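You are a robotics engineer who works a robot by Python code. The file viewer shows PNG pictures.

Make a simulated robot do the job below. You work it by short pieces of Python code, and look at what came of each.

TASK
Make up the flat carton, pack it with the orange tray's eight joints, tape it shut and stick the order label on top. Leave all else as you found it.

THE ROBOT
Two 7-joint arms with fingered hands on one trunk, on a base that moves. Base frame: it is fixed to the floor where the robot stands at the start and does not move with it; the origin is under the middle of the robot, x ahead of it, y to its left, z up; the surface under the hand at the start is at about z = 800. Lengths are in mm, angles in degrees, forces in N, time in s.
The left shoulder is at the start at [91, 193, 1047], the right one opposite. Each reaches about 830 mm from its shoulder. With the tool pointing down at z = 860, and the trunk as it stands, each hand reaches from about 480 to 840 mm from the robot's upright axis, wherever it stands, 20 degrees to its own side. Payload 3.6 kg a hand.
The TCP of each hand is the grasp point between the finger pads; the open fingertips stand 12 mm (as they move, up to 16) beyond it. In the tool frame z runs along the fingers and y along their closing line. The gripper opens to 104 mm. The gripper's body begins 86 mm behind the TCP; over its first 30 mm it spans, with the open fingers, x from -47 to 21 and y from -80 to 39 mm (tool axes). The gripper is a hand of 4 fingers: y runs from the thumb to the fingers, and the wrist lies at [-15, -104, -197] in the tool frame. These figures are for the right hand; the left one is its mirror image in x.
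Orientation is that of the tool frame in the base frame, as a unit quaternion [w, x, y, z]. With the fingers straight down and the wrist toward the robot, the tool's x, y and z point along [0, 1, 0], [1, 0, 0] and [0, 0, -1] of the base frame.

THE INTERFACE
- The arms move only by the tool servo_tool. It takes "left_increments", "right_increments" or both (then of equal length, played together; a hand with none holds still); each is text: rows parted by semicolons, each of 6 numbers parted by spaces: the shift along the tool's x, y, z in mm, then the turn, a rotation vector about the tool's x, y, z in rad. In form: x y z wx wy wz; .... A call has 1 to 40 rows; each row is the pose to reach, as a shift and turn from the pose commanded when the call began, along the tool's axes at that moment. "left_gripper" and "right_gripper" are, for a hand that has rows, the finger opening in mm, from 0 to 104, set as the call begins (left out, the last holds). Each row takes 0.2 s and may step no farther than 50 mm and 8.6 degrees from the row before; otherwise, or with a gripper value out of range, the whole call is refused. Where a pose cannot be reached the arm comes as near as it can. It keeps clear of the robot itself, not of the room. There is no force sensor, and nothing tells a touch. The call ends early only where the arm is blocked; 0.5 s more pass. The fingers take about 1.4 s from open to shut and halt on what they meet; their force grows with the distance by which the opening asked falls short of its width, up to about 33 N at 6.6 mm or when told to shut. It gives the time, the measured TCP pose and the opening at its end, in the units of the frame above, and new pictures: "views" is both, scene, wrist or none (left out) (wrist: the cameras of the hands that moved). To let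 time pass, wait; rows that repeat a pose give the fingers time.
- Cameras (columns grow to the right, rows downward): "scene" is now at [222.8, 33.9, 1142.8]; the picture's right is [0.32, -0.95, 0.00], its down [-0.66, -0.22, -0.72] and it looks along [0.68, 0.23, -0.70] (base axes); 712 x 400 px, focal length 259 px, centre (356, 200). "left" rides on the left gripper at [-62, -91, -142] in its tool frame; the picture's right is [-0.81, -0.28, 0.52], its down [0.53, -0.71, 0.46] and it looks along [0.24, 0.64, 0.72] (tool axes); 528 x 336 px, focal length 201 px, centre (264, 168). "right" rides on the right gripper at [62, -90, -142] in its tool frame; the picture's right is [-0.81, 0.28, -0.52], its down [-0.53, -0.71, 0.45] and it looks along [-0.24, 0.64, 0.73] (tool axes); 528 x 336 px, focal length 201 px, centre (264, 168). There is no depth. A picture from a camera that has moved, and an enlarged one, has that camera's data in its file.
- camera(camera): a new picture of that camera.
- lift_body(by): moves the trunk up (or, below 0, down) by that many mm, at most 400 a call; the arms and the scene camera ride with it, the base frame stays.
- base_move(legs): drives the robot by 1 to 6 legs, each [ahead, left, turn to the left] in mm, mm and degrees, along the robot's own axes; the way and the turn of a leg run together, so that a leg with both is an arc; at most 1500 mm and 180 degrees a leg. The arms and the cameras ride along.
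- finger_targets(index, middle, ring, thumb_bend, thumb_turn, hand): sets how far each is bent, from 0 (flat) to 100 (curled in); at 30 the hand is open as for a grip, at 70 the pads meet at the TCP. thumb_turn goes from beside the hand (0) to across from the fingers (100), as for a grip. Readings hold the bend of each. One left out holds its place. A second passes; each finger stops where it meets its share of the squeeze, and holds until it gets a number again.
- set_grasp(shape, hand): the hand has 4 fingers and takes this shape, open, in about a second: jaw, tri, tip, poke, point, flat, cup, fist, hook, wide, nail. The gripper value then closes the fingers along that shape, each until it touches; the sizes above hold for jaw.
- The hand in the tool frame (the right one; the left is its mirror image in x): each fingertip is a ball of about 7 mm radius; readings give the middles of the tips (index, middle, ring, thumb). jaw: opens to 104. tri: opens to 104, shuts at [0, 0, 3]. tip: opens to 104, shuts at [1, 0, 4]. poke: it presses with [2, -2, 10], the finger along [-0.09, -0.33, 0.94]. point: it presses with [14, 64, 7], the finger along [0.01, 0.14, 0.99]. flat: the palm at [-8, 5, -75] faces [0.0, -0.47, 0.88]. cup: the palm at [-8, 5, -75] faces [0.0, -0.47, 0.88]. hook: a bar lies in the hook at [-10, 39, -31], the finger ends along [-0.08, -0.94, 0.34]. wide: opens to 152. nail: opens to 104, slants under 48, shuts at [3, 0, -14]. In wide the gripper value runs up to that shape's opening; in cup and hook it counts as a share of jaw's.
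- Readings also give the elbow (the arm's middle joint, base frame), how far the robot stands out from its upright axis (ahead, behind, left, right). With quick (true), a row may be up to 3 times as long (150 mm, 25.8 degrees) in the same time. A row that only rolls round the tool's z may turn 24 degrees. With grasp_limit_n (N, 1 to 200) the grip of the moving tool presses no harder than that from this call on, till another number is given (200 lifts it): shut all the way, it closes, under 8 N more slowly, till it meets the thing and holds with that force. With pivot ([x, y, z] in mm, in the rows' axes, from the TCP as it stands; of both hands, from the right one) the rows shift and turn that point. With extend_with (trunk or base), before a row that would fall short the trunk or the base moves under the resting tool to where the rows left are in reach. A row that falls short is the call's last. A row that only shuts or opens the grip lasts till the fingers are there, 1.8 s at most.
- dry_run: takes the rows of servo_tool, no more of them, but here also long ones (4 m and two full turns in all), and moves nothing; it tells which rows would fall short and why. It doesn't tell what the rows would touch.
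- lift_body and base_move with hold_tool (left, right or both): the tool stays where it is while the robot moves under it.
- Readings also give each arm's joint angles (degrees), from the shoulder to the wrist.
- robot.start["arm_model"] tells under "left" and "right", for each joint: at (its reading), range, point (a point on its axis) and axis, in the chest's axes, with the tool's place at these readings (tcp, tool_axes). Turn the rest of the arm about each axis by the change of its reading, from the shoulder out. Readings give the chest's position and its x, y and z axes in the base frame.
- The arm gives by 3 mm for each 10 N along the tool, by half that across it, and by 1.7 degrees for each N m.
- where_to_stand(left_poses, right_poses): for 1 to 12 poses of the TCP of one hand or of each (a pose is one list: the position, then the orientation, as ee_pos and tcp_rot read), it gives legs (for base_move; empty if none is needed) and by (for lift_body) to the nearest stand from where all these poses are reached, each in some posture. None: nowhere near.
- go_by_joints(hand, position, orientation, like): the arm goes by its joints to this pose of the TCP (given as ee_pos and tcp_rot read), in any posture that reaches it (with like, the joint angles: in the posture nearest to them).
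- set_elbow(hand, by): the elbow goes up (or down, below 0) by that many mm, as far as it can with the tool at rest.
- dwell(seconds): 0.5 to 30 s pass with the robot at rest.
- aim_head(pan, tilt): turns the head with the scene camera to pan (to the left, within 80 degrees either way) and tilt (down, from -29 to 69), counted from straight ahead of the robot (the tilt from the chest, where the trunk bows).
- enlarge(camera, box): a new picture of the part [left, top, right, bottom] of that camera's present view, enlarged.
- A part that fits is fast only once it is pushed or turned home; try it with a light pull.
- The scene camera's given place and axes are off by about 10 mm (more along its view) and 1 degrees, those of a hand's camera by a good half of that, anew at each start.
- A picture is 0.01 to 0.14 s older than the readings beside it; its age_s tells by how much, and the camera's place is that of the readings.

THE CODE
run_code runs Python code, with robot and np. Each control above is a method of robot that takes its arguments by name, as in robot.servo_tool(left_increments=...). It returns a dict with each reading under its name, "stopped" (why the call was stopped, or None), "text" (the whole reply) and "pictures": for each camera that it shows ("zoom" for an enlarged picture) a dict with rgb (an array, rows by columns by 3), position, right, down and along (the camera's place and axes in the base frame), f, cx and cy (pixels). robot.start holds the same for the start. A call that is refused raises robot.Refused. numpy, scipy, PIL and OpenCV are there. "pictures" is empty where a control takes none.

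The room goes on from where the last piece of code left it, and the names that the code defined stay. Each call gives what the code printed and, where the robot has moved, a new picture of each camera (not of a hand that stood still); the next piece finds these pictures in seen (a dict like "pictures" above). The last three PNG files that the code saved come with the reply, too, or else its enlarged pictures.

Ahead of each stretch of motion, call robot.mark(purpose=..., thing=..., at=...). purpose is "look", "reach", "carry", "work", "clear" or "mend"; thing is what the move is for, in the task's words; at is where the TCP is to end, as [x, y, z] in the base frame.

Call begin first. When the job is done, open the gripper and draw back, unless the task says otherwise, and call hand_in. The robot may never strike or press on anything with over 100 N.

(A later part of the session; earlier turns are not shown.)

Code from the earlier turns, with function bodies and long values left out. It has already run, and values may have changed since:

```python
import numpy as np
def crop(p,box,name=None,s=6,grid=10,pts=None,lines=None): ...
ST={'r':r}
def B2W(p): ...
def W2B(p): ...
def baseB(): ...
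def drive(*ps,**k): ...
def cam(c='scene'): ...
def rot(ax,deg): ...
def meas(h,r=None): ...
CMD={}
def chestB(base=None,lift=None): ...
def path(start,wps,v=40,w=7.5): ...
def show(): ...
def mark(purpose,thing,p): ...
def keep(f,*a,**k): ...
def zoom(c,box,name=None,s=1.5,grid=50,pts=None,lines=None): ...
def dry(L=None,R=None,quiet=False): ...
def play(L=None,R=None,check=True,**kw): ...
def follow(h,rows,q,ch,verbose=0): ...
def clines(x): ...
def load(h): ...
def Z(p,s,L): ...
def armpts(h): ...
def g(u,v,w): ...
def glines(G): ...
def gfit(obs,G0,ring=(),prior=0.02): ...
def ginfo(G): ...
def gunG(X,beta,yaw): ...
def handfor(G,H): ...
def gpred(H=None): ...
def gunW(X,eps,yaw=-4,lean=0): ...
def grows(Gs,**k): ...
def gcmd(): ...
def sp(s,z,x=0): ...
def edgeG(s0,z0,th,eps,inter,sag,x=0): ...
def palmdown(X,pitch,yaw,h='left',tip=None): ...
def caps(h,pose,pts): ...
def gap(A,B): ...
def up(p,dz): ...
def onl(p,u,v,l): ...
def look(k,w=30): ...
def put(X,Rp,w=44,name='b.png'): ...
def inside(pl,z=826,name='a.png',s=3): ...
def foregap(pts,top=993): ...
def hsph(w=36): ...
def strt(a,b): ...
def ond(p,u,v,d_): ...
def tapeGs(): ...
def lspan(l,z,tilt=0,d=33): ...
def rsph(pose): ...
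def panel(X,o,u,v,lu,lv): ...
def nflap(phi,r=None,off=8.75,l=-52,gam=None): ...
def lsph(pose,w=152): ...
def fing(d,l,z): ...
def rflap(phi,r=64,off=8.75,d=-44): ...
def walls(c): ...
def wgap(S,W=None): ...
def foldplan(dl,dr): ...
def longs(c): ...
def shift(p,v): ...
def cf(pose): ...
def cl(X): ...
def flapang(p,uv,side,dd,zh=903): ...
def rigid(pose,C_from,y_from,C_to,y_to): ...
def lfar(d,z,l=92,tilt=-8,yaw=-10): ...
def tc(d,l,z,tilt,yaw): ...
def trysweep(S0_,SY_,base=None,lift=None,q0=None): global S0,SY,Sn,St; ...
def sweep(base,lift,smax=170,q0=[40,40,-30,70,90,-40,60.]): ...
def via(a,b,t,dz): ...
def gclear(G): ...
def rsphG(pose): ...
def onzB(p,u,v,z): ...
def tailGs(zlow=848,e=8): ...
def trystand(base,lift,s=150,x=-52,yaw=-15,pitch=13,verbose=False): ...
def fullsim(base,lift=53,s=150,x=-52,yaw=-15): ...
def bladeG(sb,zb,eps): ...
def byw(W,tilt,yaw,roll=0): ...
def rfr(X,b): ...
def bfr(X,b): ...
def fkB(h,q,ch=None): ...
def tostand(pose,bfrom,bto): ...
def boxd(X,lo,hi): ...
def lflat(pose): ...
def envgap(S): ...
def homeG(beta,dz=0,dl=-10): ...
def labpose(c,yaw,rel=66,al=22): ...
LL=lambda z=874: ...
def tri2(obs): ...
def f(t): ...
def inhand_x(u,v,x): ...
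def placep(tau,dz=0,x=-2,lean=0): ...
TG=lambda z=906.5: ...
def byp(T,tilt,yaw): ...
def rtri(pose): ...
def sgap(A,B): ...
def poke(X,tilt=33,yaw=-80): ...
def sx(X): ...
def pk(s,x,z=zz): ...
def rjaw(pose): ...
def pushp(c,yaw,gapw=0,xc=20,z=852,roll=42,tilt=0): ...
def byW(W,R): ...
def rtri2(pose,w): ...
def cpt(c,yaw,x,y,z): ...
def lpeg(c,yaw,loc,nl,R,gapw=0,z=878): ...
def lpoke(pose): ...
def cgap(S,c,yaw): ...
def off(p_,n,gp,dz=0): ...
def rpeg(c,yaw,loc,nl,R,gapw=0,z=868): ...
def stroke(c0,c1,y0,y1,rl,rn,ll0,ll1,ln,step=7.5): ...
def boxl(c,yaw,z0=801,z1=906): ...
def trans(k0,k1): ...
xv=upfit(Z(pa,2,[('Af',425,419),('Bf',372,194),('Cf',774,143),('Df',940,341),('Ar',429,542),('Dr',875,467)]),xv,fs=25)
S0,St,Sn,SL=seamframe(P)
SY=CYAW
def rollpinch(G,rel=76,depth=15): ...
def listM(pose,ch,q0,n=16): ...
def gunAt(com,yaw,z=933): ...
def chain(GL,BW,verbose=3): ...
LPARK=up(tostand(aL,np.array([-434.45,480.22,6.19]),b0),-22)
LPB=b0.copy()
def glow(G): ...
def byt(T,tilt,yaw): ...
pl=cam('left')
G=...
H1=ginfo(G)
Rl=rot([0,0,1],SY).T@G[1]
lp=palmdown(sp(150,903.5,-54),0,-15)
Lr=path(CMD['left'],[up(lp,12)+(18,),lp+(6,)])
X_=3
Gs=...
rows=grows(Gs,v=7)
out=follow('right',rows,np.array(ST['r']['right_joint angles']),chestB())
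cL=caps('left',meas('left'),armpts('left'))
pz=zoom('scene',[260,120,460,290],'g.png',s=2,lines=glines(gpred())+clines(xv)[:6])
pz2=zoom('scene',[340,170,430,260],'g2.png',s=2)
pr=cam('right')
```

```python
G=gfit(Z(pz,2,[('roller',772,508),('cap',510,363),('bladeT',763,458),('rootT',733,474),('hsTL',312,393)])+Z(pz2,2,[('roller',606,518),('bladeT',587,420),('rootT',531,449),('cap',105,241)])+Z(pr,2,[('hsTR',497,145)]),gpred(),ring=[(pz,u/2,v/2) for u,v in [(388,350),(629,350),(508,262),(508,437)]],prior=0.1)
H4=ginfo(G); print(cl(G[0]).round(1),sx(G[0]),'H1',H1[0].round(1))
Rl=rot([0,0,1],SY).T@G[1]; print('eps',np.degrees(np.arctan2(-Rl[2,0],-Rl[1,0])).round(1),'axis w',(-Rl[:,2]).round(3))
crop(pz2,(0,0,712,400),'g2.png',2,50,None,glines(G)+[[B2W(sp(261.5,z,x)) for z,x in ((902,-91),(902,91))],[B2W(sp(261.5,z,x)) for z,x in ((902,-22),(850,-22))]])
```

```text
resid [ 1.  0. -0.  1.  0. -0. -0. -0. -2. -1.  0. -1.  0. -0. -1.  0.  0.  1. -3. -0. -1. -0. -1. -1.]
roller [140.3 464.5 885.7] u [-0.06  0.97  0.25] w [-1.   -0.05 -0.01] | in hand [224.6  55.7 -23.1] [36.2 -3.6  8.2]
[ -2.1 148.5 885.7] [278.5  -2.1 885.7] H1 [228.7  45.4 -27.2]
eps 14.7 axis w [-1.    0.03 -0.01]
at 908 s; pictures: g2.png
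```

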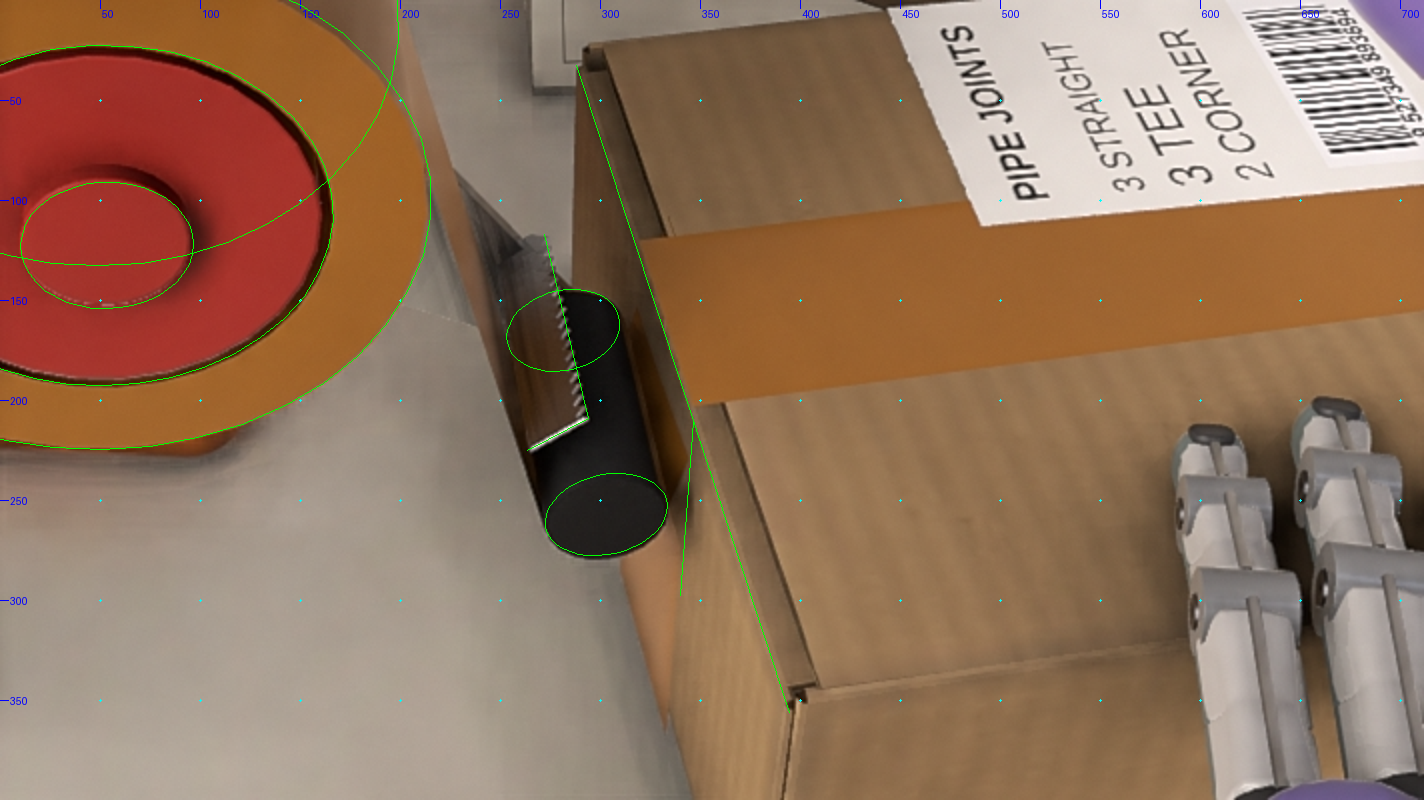

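```python
Hn=H4
Gs=[gcmd(),edgeG(261.75,895,180,10,-2,0,2)+(6,),edgeG(261.75,895,180,9,5.5,-3,2)+(3,)]
rows=grows(Gs,v=8)
mark('work','tape, down the left end wall of the carton',rows[-1][0])
play(None,rows); show(); print(load('left'),load('right'),ST['r']['right_bend'])
print('pred',sx(gpred()[0]))
pz=zoom('scene',[260,120,460,290],'g.png',s=2,lines=glines(gpred())+clines(xv)[:6])
pz2=zoom('scene',[340,170,430,260],'g2.png',s=2)
pr=cam('right')
```

```text
left [ 15.67 343.2  840.2 ] off [ 0.71 -1.25  7.54] 2.1 deg w 95.9 q [ 61.  -8. -88. 119. -28. -88.  53.] elb [-193.  663.  826.]
right [180.81 684.83 930.6 ] off [-0.1   3.11  0.57] 0.6 deg w 25.6 q [125.  10. -86.  85.  75. -94. -89.] elb [  80.  401. 1108.]
base [-362.94  468.45   19.98] lift 51.0 t 909.2
[-0.21 -1.2  -0.  ] [ 0.32  0.02 -0.21] [94.0, 96.0, 94.0, 79.0, 96.0]
pred [271.5   0.8 896.4]
at 909 s; pictures: scene, right, g.png, g2.png
```

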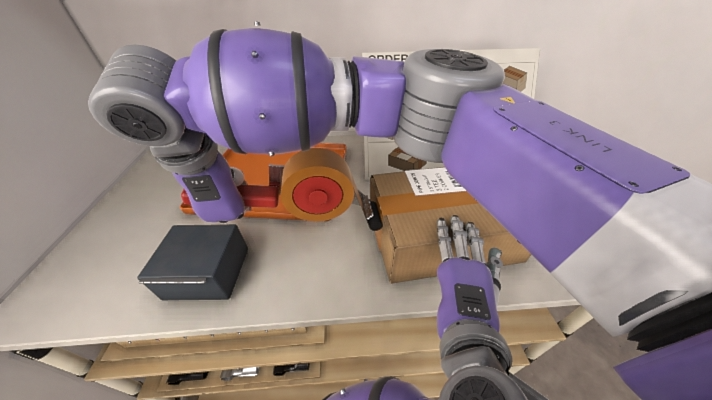

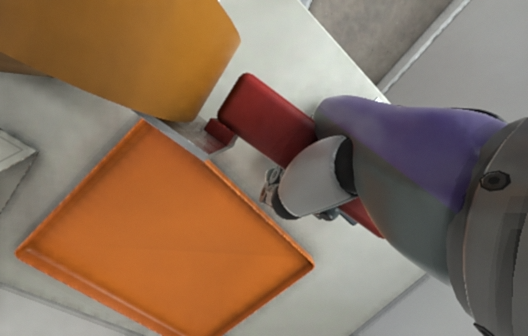

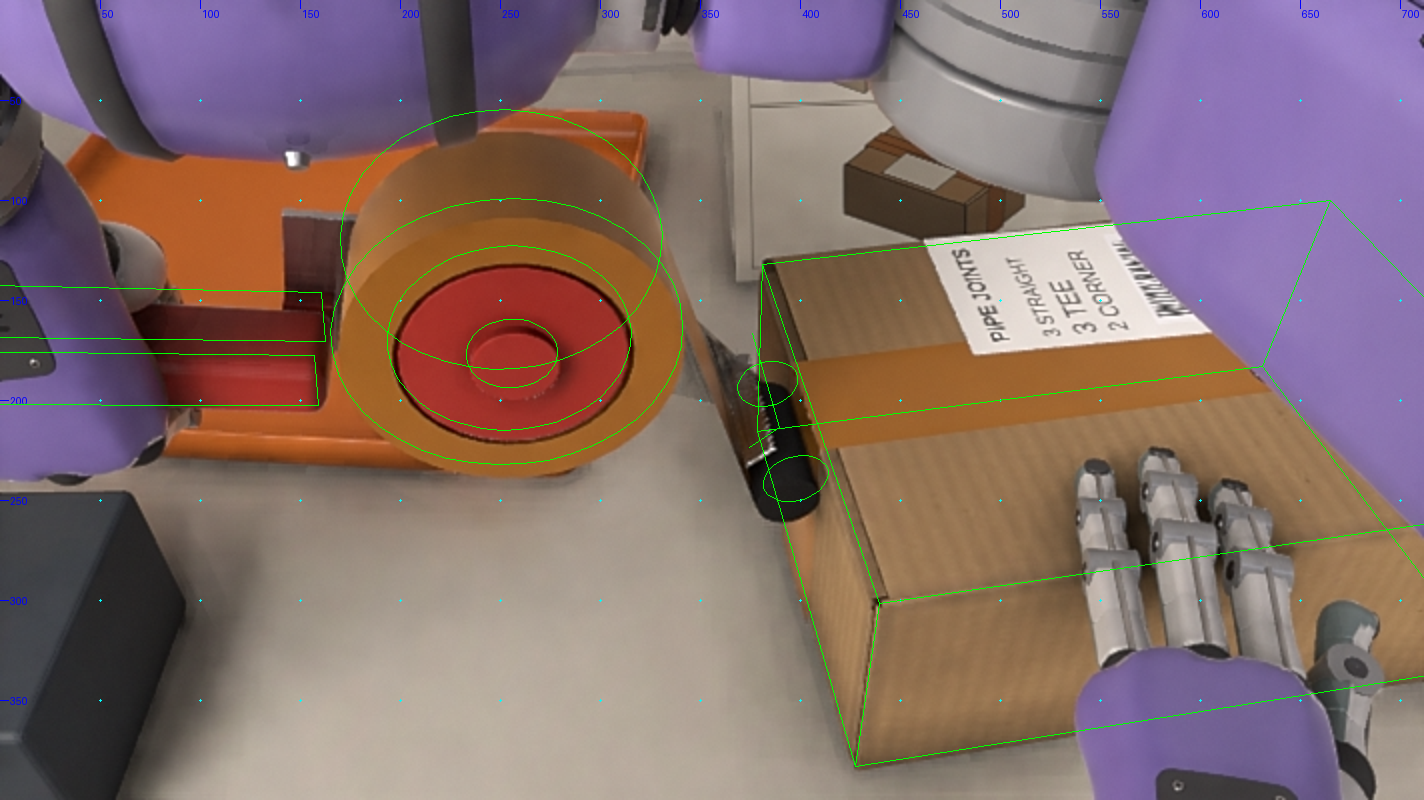

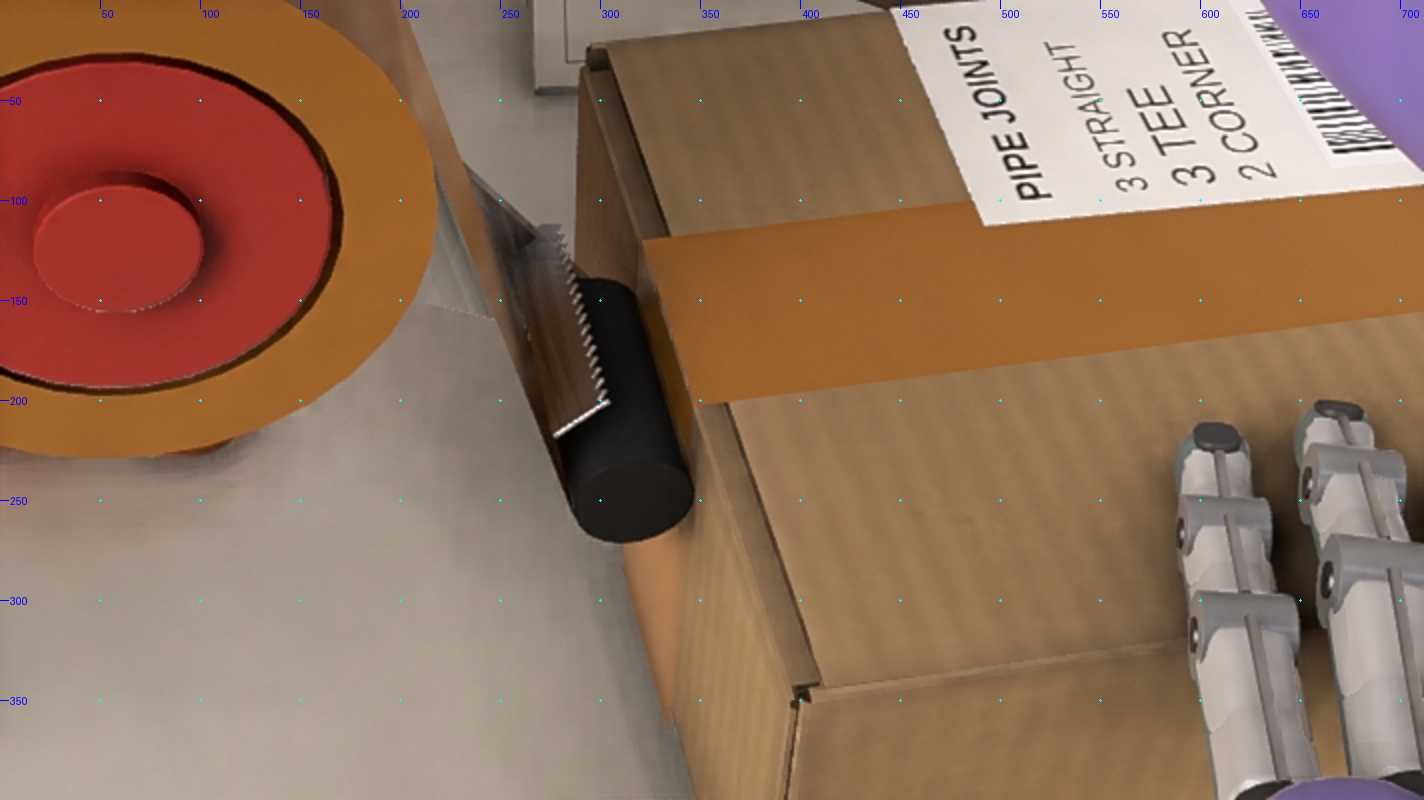

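```python
G=gfit(Z(pz2,2,[('roller',632,501),('bladeT',608,403),('rootT',556,435),('cap',118,247)])+Z(pz,2,[('hsTL',318,409)])+Z(pr,2,[('hsTR',497,148)]),gpred(),ring=[(pz,u/2,v/2) for u,v in [(394,353),(634,353),(514,265),(514,441)]],prior=0.1)
H5=ginfo(G); Rl=rot([0,0,1],SY).T@G[1]; print(sx(G[0]),'eps',np.degrees(np.arctan2(-Rl[2,0],-Rl[1,0])).round(1))
dz=849-G[0][2]; G0=gcmd(); Gs=[G0,(G0[0]+[0,0,dz]-0.8*St,rot(Sn,1.5)@G0[1])]
rows=grows(Gs,v=6)
cp=lambda pose:round(min(boxd(c,[48,709,801],[166,837,873])-r_ for c,r_ in rsphG(pose)))
print(dz,cp(rows[0]),cp(rows[-1]),[round(min(c[2]-r_ for c,r_ in rsphG(p_))) for p_ in (rows[0],rows[-1])])
if cp(rows[-1])>6:
    play(None,rows); show(); print(load('left'),load('right'),ST['r']['right_bend'])
    print('pred',sx(gpred()[0]))
    pz=zoom('scene',[260,120,460,290],'g.png',s=2,lines=glines(gpred())+clines(xv)[:6])
    pz2=zoom('scene',[340,180,430,270],'g2.png',s=2)
    pr=cam('right')
```

```text
resid [ 1. -1.  0. -0. -1.  0. -0.  1. -0. -1. -4. -1. -1.  1. -1. -2.]
roller [142.6 460.2 887.1] u [-0.08  0.98  0.2 ] w [-1.   -0.08  0.01] | in hand [222.3  63.8 -18.4] [35.8 -4.1 10. ]
[274.   -0.2 887.1] eps 11.3
-38.11638932338178 34 7 [881, 848]
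left [ 16.96 343.77 838.7 ] off [ 1.99 -0.68  6.04] 1.9 deg w 95.9 q [ 61.  -8. -88. 119. -28. -88.  53.] elb [-196.  662.  823.]
right [180.01 682.63 898.7 ] off [-1.05  2.61  0.94] 0.7 deg w 25.6 q [123.  11. -89.  87.  73. -90. -87.] elb [  86.  393. 1094.]
base [-362.94  468.45   19.97] lift 51.0 t 911.1
[-0.27 -1.06  0.03] [ 0.26 -0.   -0.34] [94.0, 96.0, 94.0, 79.0, 96.0]
pred [270.5  -1.  859.1]
at 911 s; pictures: scene, right, g.png, g2.png
```

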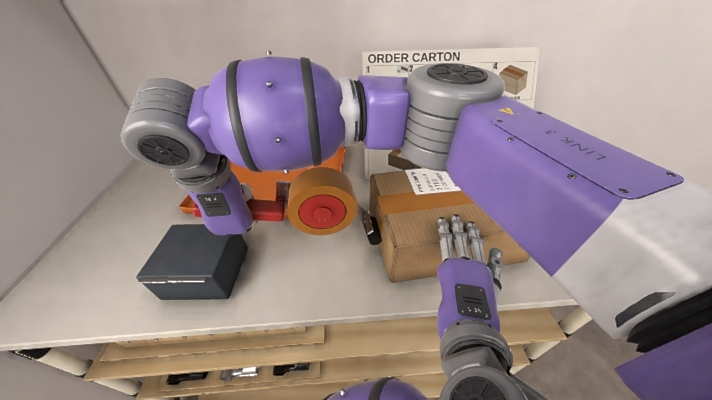

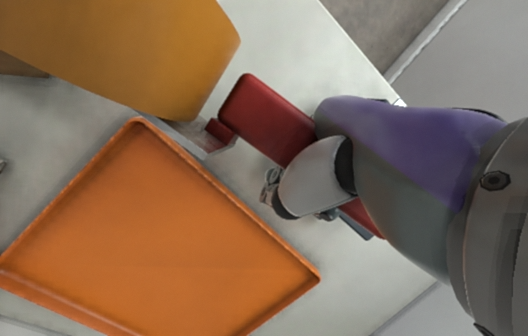

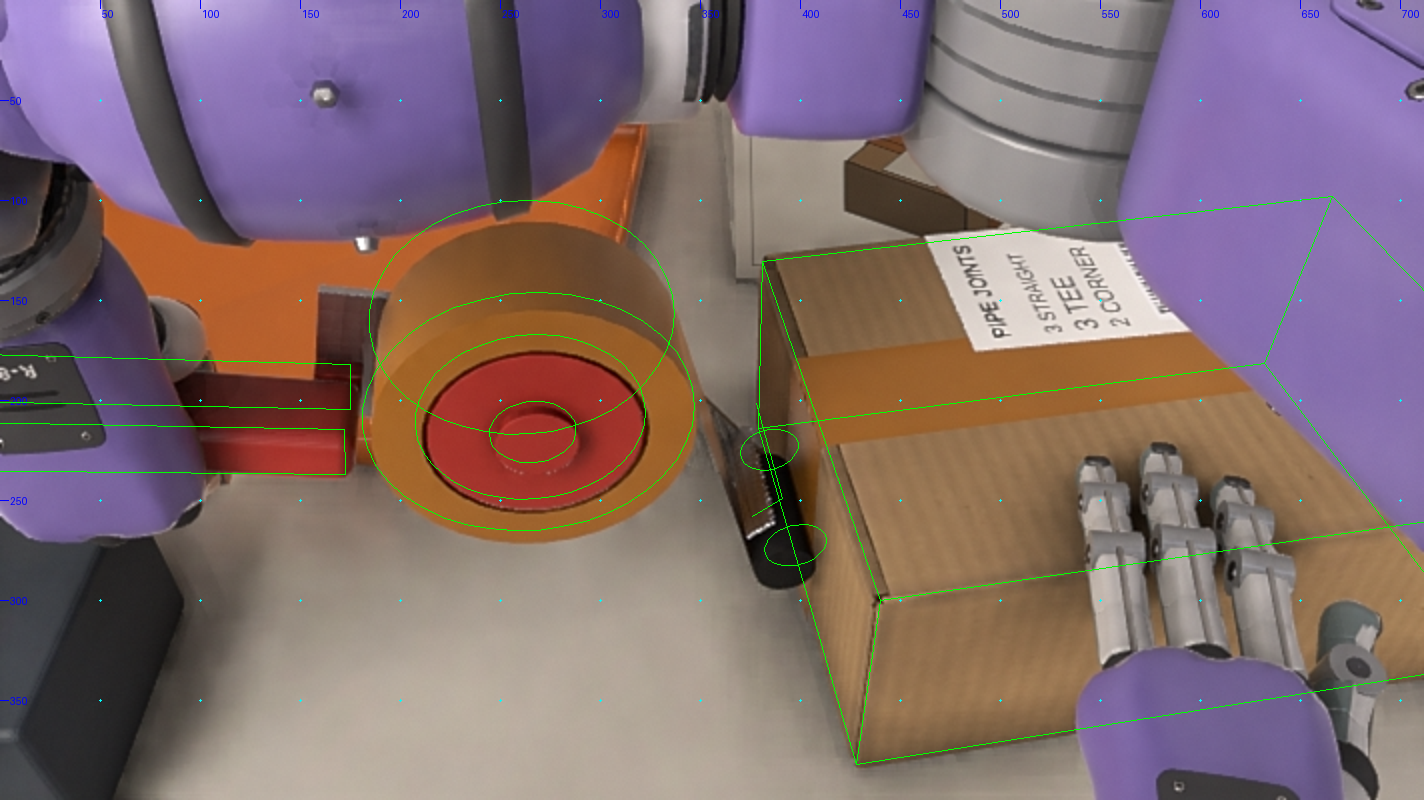

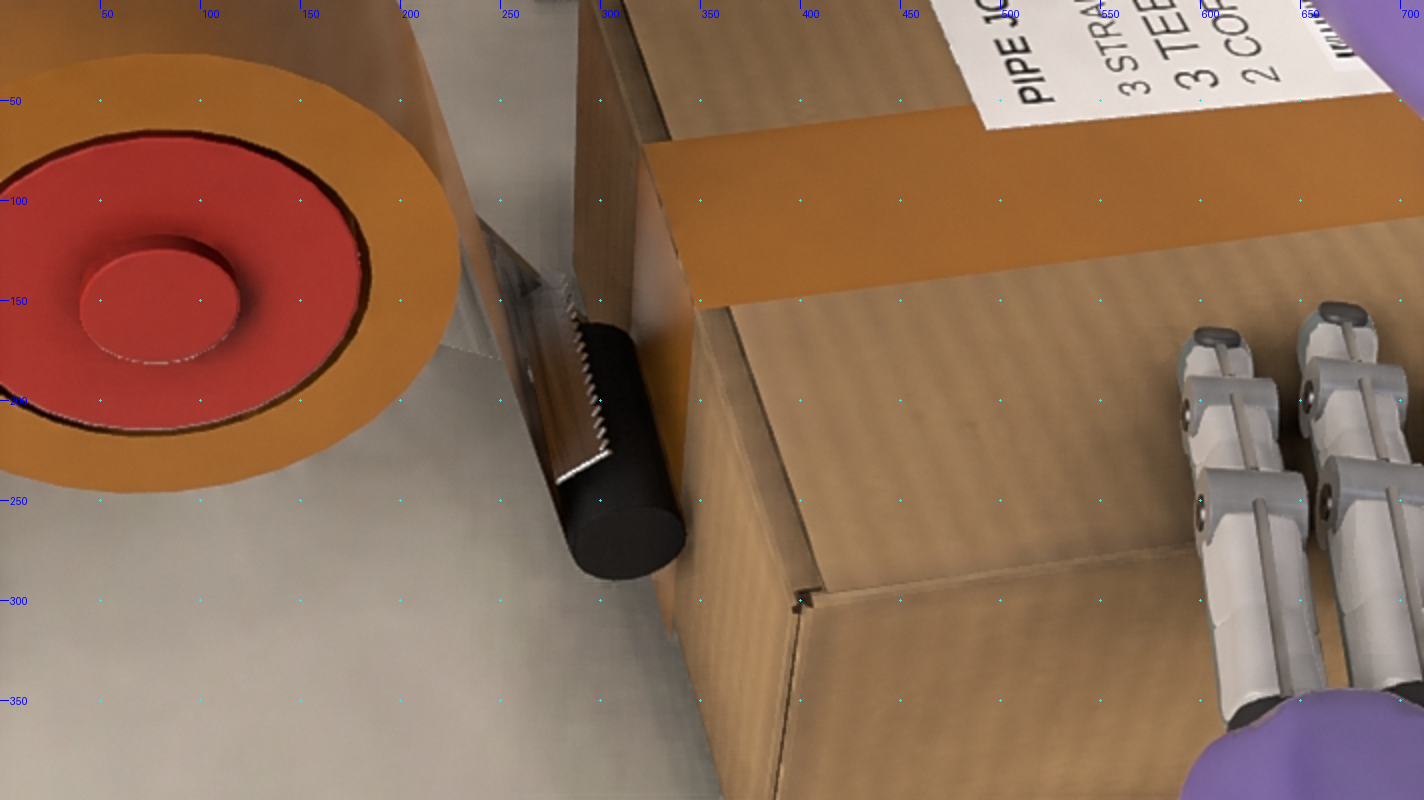

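```python
Gs=[gcmd(),edgeG(261.75,859,180,20,3,0,2)+(5,),edgeG(261.75,857,180,35,1.5,0,2)+(5,),edgeG(261.75,855,180,52,1,0,2)+(5,)]
rows=grows(Gs,v=8,w=6)
mark('work','tape, cut at the left end wall of the carton',rows[-1][0])
play(None,rows); show(); print(load('left'),load('right'),ST['r']['right_bend'])
print('pred',sx(gpred()[0]))
pz=zoom('scene',[280,100,480,290],'g.png',s=2,lines=glines(gpred())+clines(xv)[:6])
pz2=zoom('scene',[340,180,430,270],'g2.png',s=2)
pr=cam('right')
```

```text
left [ 16.65 343.44 838.2 ] off [ 1.68 -1.    5.54] 1.9 deg w 0.1 q [ 61.  -8. -88. 119. -28. -88.  53.] elb [-191.  662.  822.]
right [ 188.02  605.17 1032.1 ] off [0.46 0.13 1.13] 0.2 deg w 25.5 q [118.  46. -65. 116.  82. -68. -87.] elb [  72.  204. 1081.]
base [-362.94  468.45   19.97] lift 51.0 t 913.9
[-0.3  -1.06  0.12] [-0.01 -0.1   0.  ] [94.0, 96.0, 94.0, 79.0, 96.0]
pred [272.7   3.  856. ]
at 914 s; pictures: scene, right, left, g.png, g2.png
```

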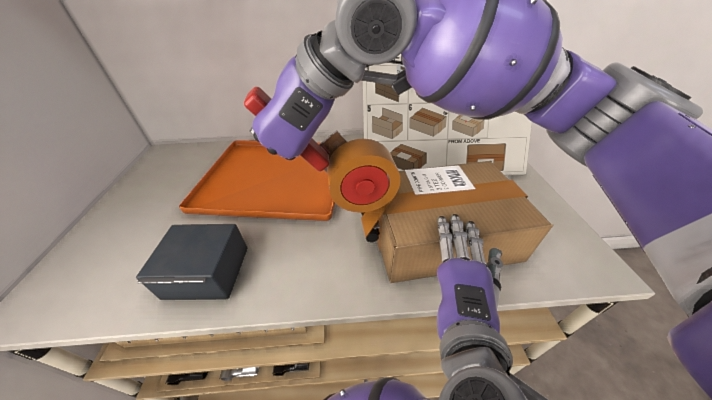

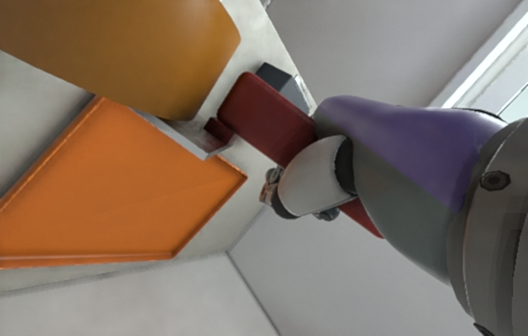

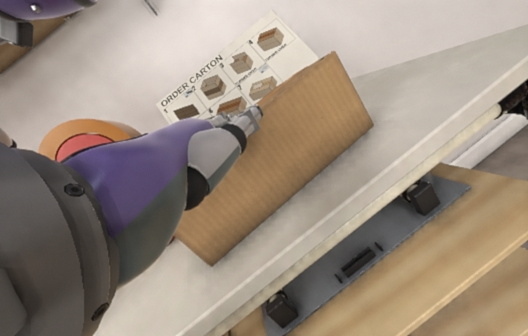

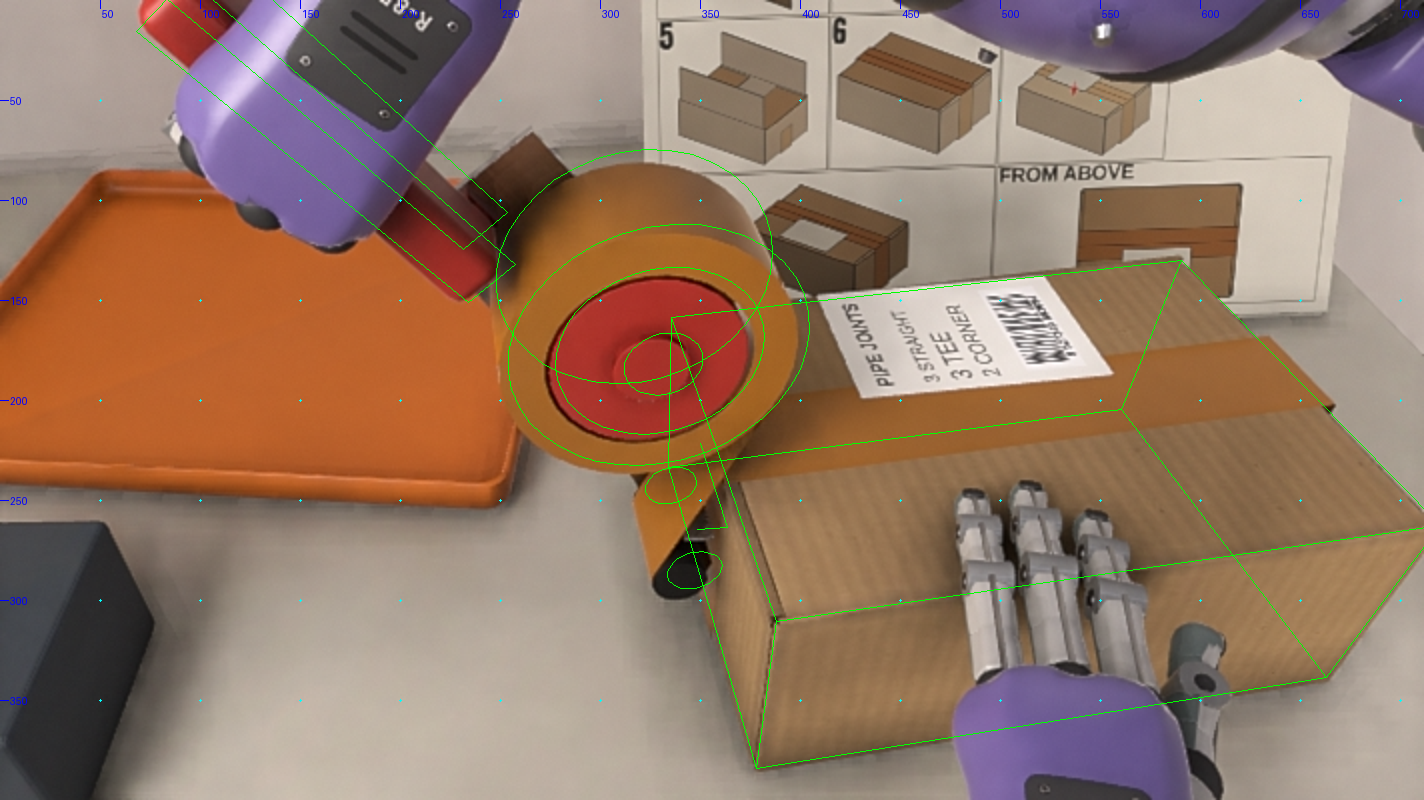

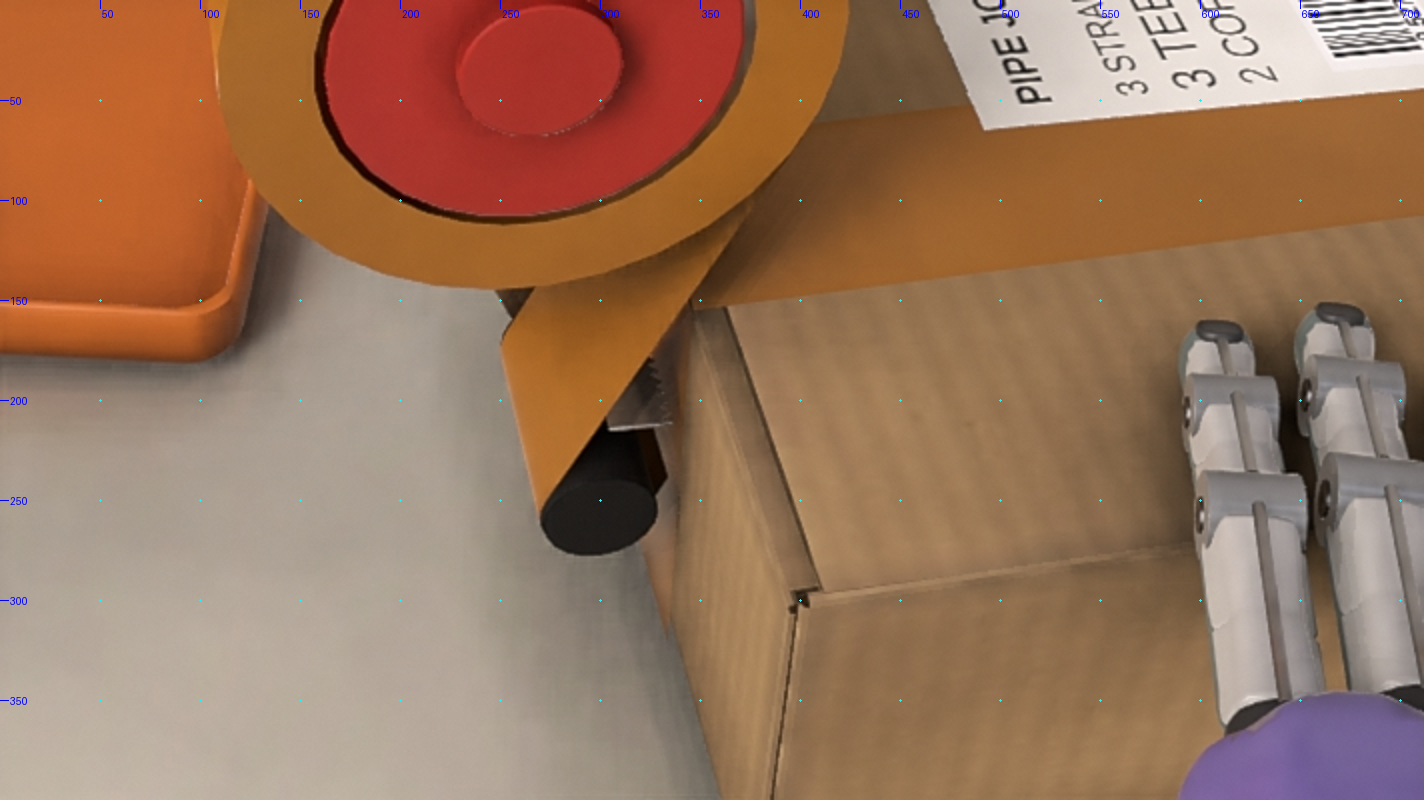

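```python
G=gfit(Z(pz2,2,[('roller',599,517),('bladeT',670,425),('rootT',609,429),('cap',540,70)])+Z(pz,2,[('hsTL',462,300)])+Z(pr,2,[('hsTR',497,146)]),gpred(),ring=[(pz,u/2,v/2) for u,v in [(547,372),(753,340),(665,277),(635,441)]],prior=0.1)
Hn=ginfo(G); Rl=rot([0,0,1],SY).T@G[1]; print(sx(G[0]),'eps',np.degrees(np.arctan2(-Rl[2,0],-Rl[1,0])).round(1),'blade',sx(G[0]+G[1]@g(11,25.5,0)))
zb=(G[0]+G[1]@g(11,25.5,0))[2]
def bladeG(sb,zb,eps):
    G_=gunW([0,0,0],eps,SY); return sp(sb,zb,2)-G_[1]@g(11,25.5,0),G_[1]
Gs=[gcmd(),bladeG(261,zb-1,56)+(4,),bladeG(260.5,zb-3,60)+(4,)]
rows=grows(Gs,v=5,w=4)
play(None,rows); show(); print(load('left'),load('right'))
pz2=zoom('scene',[340,180,430,270],'g2.png',s=2)
```

```text
resid [ 0. -0.  0. -0. -0. -0.  0.  1. -1. -1. -1. -1. -1. -0. -1. -1.]
roller [142.7 466.1 853.2] u [-0.05  0.6   0.8 ] w [-1.   -0.09  0.01] | in hand [221.4  62.8 -21.1] [35.4 -3.7  9.7]
[279.8   0.5 853.2] eps 53.3 blade [265.9   0.8 877.3]
left [ 17.05 343.8  838.9 ] off [ 2.08 -0.64  6.24] 1.9 deg w 0.1 q [ 60.  -7. -88. 119. -28. -88.  54.] elb [-194.  665.  828.]
right [ 190.17  582.67 1047.8 ] off [-0.13  2.11  1.93] 0.1 deg w 25.5 q [114.  53. -61. 119.  84. -61. -89.] elb [  56.  164. 1078.]
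base [-362.94  468.45   19.98] lift 51.0 t 915.0
[-0.38 -1.07  0.04] [ 0.01 -0.05  0.04]
at 915 s; pictures: scene, right, g2.png
```

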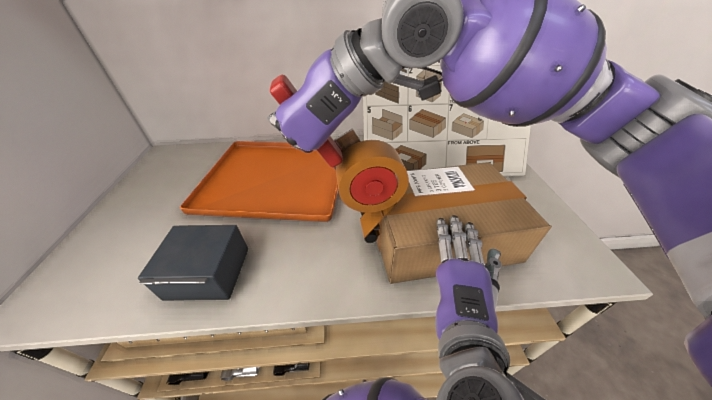

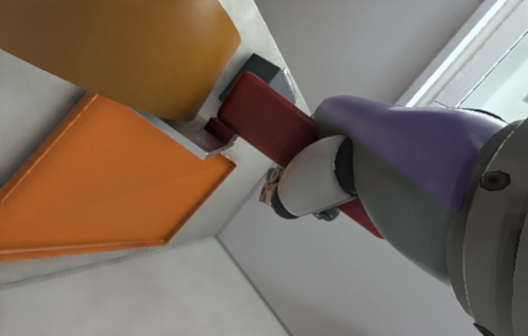

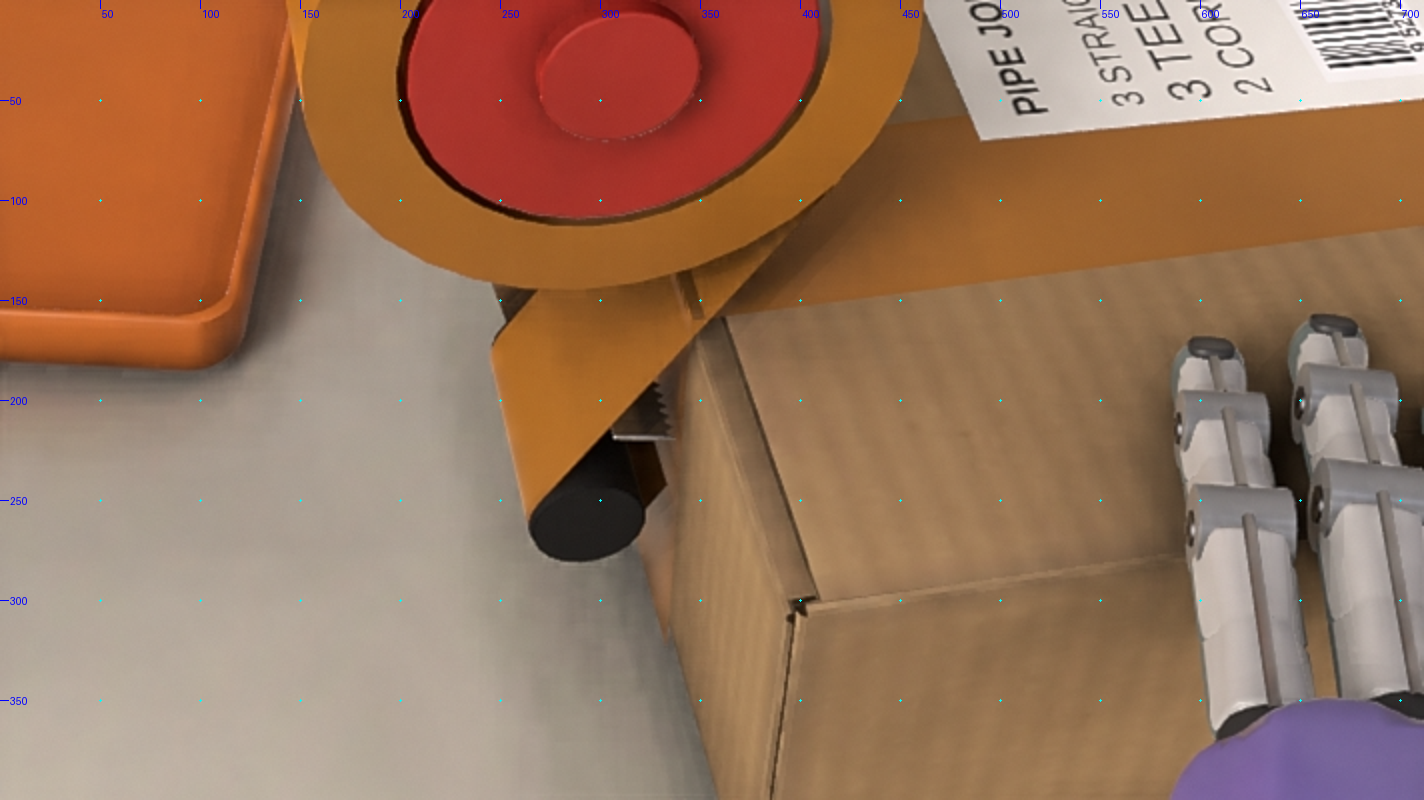

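```python
p,R=CMD['right']; R2=rot(Sn,0)@R
Gc=gcmd(); G1=gunW(Gc[0]+20*St+[0,0,-1],64,SY); 
rows=grows([Gc,G1+(7,),(G1[0]+St*10+[0,0,15],G1[1],18),(G1[0]+St*28+[0,0,55],G1[1],25),(G1[0]+St*25+[0,0,95],G1[1],25)])
mark('work','tape, cut at the left end wall of the carton',rows[-1][0])
play(None,rows); show(); print(load('right'),load('left'))
pz=zoom('scene',[250,90,450,290],'g.png',s=2,lines=glines(gpred()))
pz2=zoom('scene',[330,170,440,290],'g2.png',s=2)
```

```text
left [ 17.46 343.84 839.2 ] off [ 2.49 -0.6   6.54] 1.9 deg w 0.1 q [ 61.  -7. -88. 119. -28. -88.  53.] elb [-190.  663.  822.]
right [ 186.03  611.89 1146.7 ] off [-1.58  0.25 -0.56] 0.2 deg w 25.5 q [126.  44. -58. 110.  90. -68. -86.] elb [  75.  210. 1118.]
base [-362.94  468.45   19.97] lift 51.0 t 917.3
[-0.12  0.   -0.08] [-0.37 -1.06  0.01]
at 917 s; pictures: scene, right, g.png, g2.png
```

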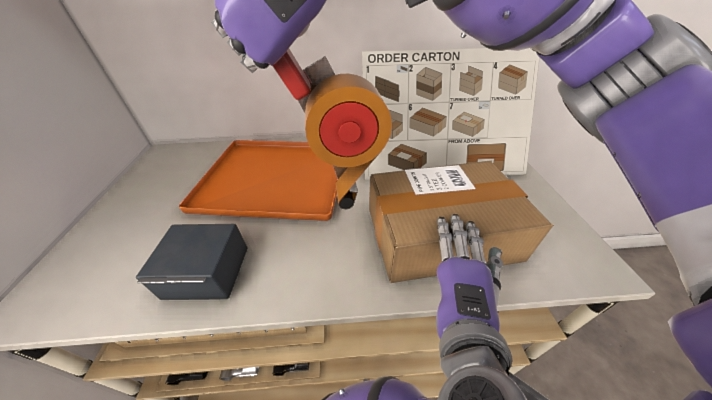

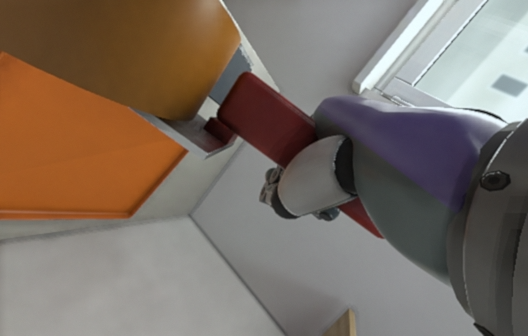

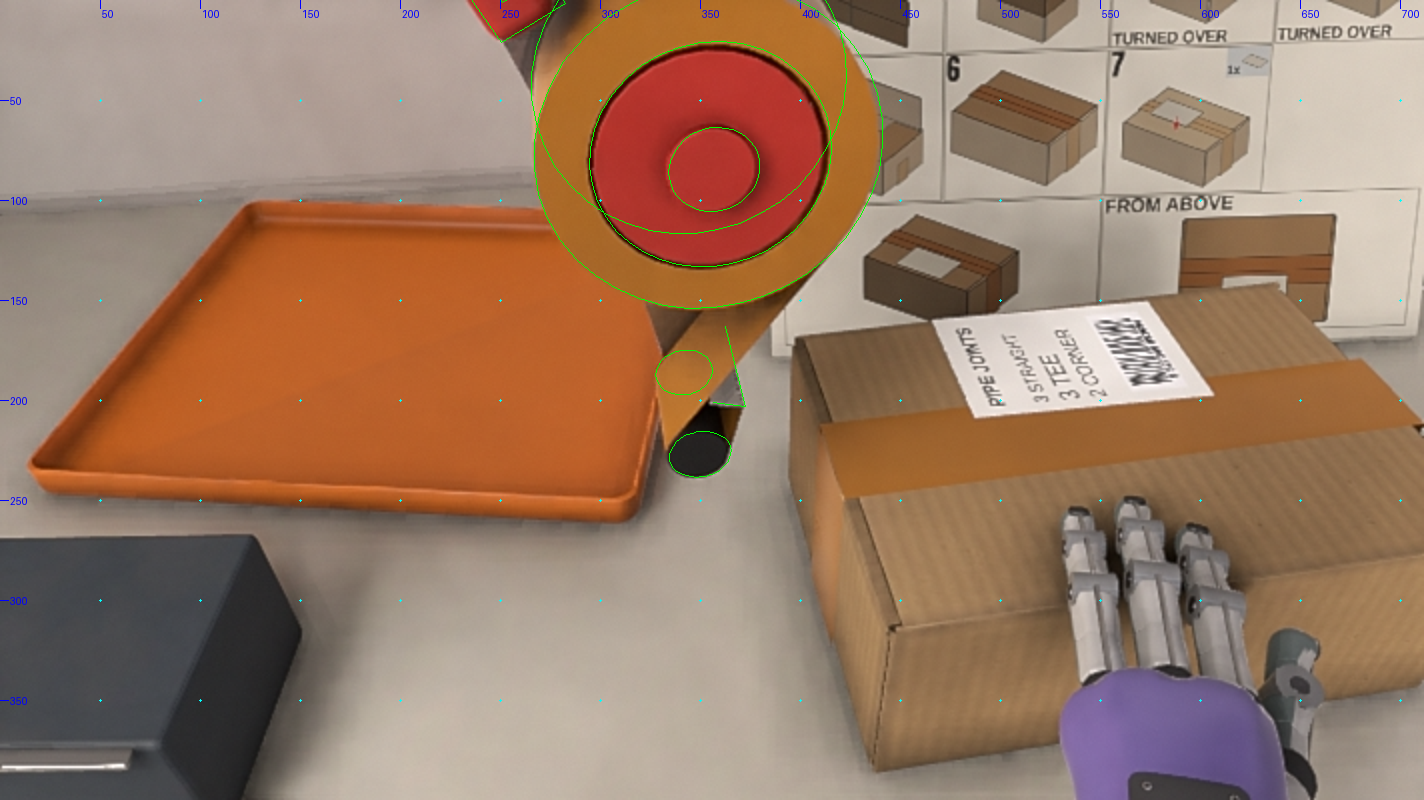

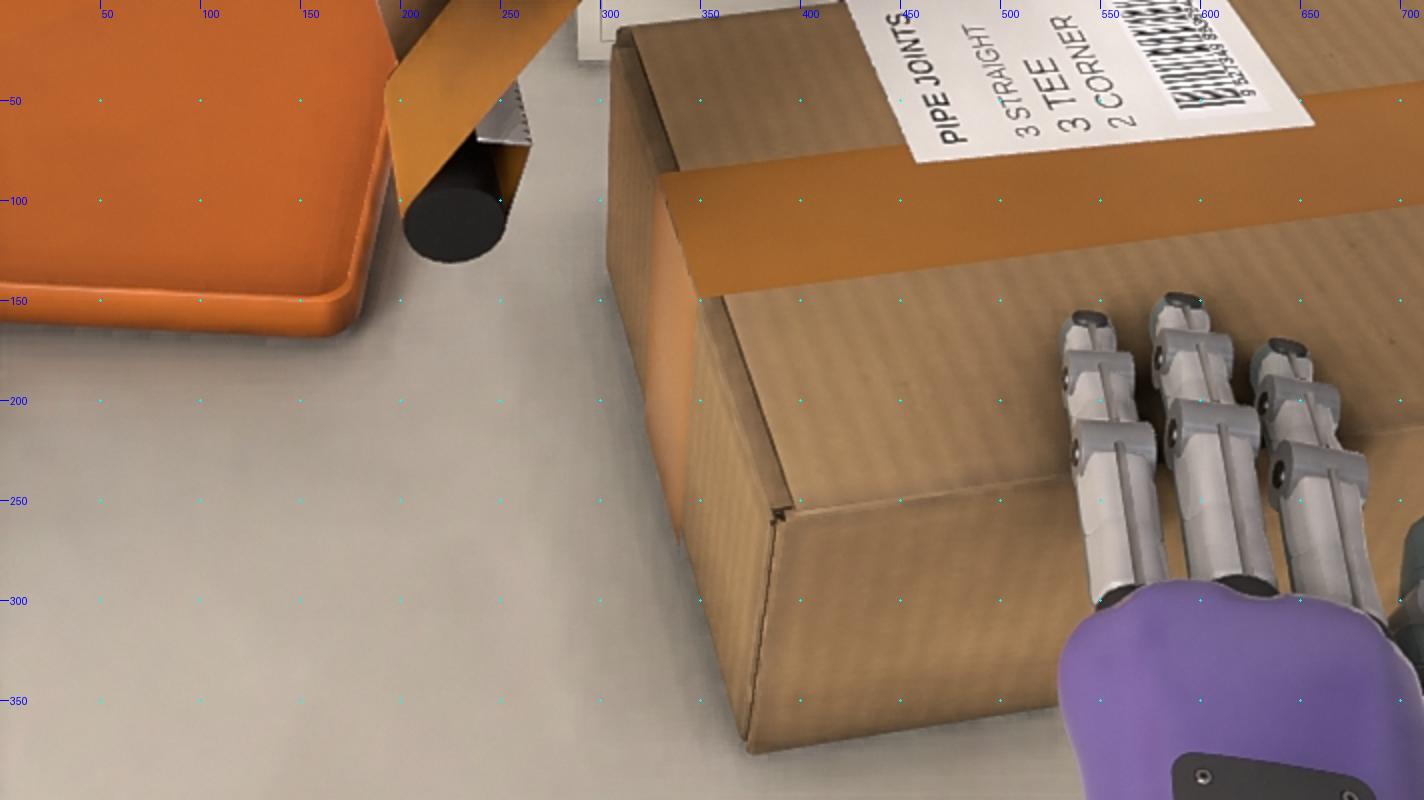

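```python
qR=np.array(ST['r']['right_joint angles']); qL=np.array(ST['r']['left_joint angles']); b0=baseB(); BG=np.array([-302.,680,52])
a=CMD['left']; LP=tostand(LPARK,LPB,b0)
Lw=[shift(a,[-6,3,24]),byt([28,338,932],25,-48),byt([-8,430,885],18,-73),byt([-60,535,805],5,-75),byt([-92,640,640],-20,-56),byt([-190,735,450],-40,-25),LP]
Lr=path(a,Lw,v=48,w=8.2); ol=follow('left',Lr,qL,chestB()); print(len(Lr),[min(envgap(lflat(p_))) for p_ in Lr][:18],bfr(rfr(ol[-1][3][3],b0),BG).round(0))
Gc_new=gunG([120,1015,975],55,-0.7); Gc=tostand(Gc_new,BG,b0); print(Gc[0].round(0))
Rr=grows([gcmd(),Gc],v=30); orr=follow('right',Rr,qR,chestB(),verbose=3)
Rp=list(zip(Rr,orr))+[(Rr[-1],orr[-1])]*40
print([round(gap(caps('left',l_,o[3]),caps('right',rp[0],rp[1][3]))) for l_,o,rp in zip(Lr,ol,Rp)][:12],[sgap(lflat(l_),rsphG(rp[0])) for l_,rp in zip(Lr,Rp)][:12])
Gs=[Gc_new,homeG(32,45),homeG(18,0)]; o2=follow('right',grows(Gs,v=30),orr[-1][0],chestB(BG,52),verbose=3)
dry(Lr,Rr)
```

```text
27 [10, 12, 13, 15, 19, 26, 21, 21, 26, 34, 53, 34, 33, 40, 49, 58, 69, 87] [-525.  972.  826.]
[172. 529. 975.]
   0 [ 210.  596. 1154.] err 0 0 q [125.  46. -56. 107.  90. -66. -84.] elb [  70.  200. 1117.] wr [ 117.  435. 1279.]
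   3 [ 268.  540. 1159.] err 0 0 q [121.  52. -52. 103.  88. -60. -74.] elb [  56.  168. 1102.] wr [ 154.  382. 1270.]
   6 [ 307.  476. 1145.] err 0 0 q [115.  60. -50. 103.  85. -54. -60.] elb [  34.  132. 1087.] wr [ 171.  331. 1247.]
   8 [ 319.  435. 1127.] err 0 0 q [110.  66. -48. 105.  81. -49. -47.] elb [  13.  106. 1080.] wr [ 171.  300. 1226.]
[40, 56, 75, 95, 116, 132, 158, 185, 209, 232, 257, 269] [137, 143, 145, 149, 154, 159, 161, 165, 168, 168, 190, 216]
   0 [ 305. 1022. 1092.] err 0 0 q [104.  66. -50. 102.  83. -44. -48.] elb [ 208.  571. 1074.] wr [ 259.  829. 1195.]
   3 [ 331. 1047.  984.] err 0 0 q [ 93.  61. -50.  89.  97. -36. -60.] elb [ 204.  591. 1034.] wr [ 310.  853. 1094.]
   6 [ 350. 1055.  880.] err 0 0 q [ 82.  51. -43.  70. 114. -40. -79.] elb [191. 624. 982.] wr [357. 861. 991.]
   7 [ 355. 1055.  846.] err 0 0 q [ 80.  47. -40.  62. 118. -43. -84.] elb [183. 640. 966.] wr [370. 861. 957.]
every row is in reach
at 917 s; pictures: scene
```

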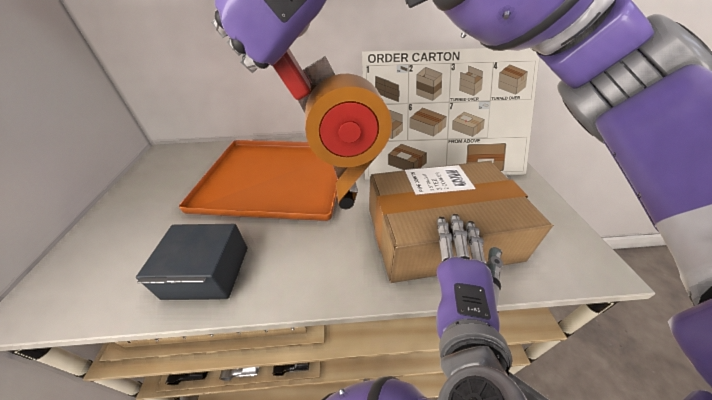

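```python
mark('clear','taped carton',LP[0])
play(Lr,Rr); show()
el=bfr(rfr(W2B(ST['r']['left_elbow']),b0),BG); print(el.round(0))
pz=zoom('scene',[340,140,580,300],'a.png',s=2,lines=clines(xv)[:6])
if el[1]<1012:
    mark('carry','tape gun',handfor(Gc_new,Hn)[0])
    keep(drive,BG); show(); print('gun pred',gpred()[0].round(0))
    pz=zoom('scene',[130,40,460,260],'g.png',s=2,lines=glines(gpred())+glines(homeG(0)))
```

```text
left [-422.67  740.93  348.9 ] off [-0.81 -1.12  2.24] 0.3 deg w 0.1 q [ 40.  37. -95.  62.  32. -32.  45.] elb [-381.  842.  829.]
right [ 319.06  434.57 1125.8 ] off [-0.43 -0.35 -0.93] 0.3 deg w 25.5 q [112.  67. -52. 105.  82. -48. -46.] elb [  10.  102. 1084.]
base [-362.94  468.45   19.97] lift 51.0 t 923.3
[-516.  987.  829.]
STOPPED: stopped in leg 1: the robot was blocked; the commanded pose is now the measured one
legs [[175.9, 137.2, 32.03]] -> base [-308.67  658.68   49.67]
STOPPED: stopped in leg 1: the robot was blocked; the commanded pose is now the measured one
  cmd of right changed by [-1.48  0.73  1.4 ] 0.1 deg
left [-496.25  868.55  349.4 ] off [-0.82  0.48  0.35] 0.1 deg w 0.1 q [ 40.  37. -94.  62.  32. -32.  46.] elb [-508.  977.  829.]
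right [ 301.35  967.9  1126.2 ] off [ 1.48 -0.73 -1.4 ] 0.1 deg w 25.5 q [112.  67. -52. 105.  82. -48. -46.] elb [ 195.  526. 1084.]
base [-308.67  658.68   49.67] lift 50.0 t 926.9
gun pred [126. 977. 976.]
at 927 s; pictures: scene, right, left, a.png, g.png
```

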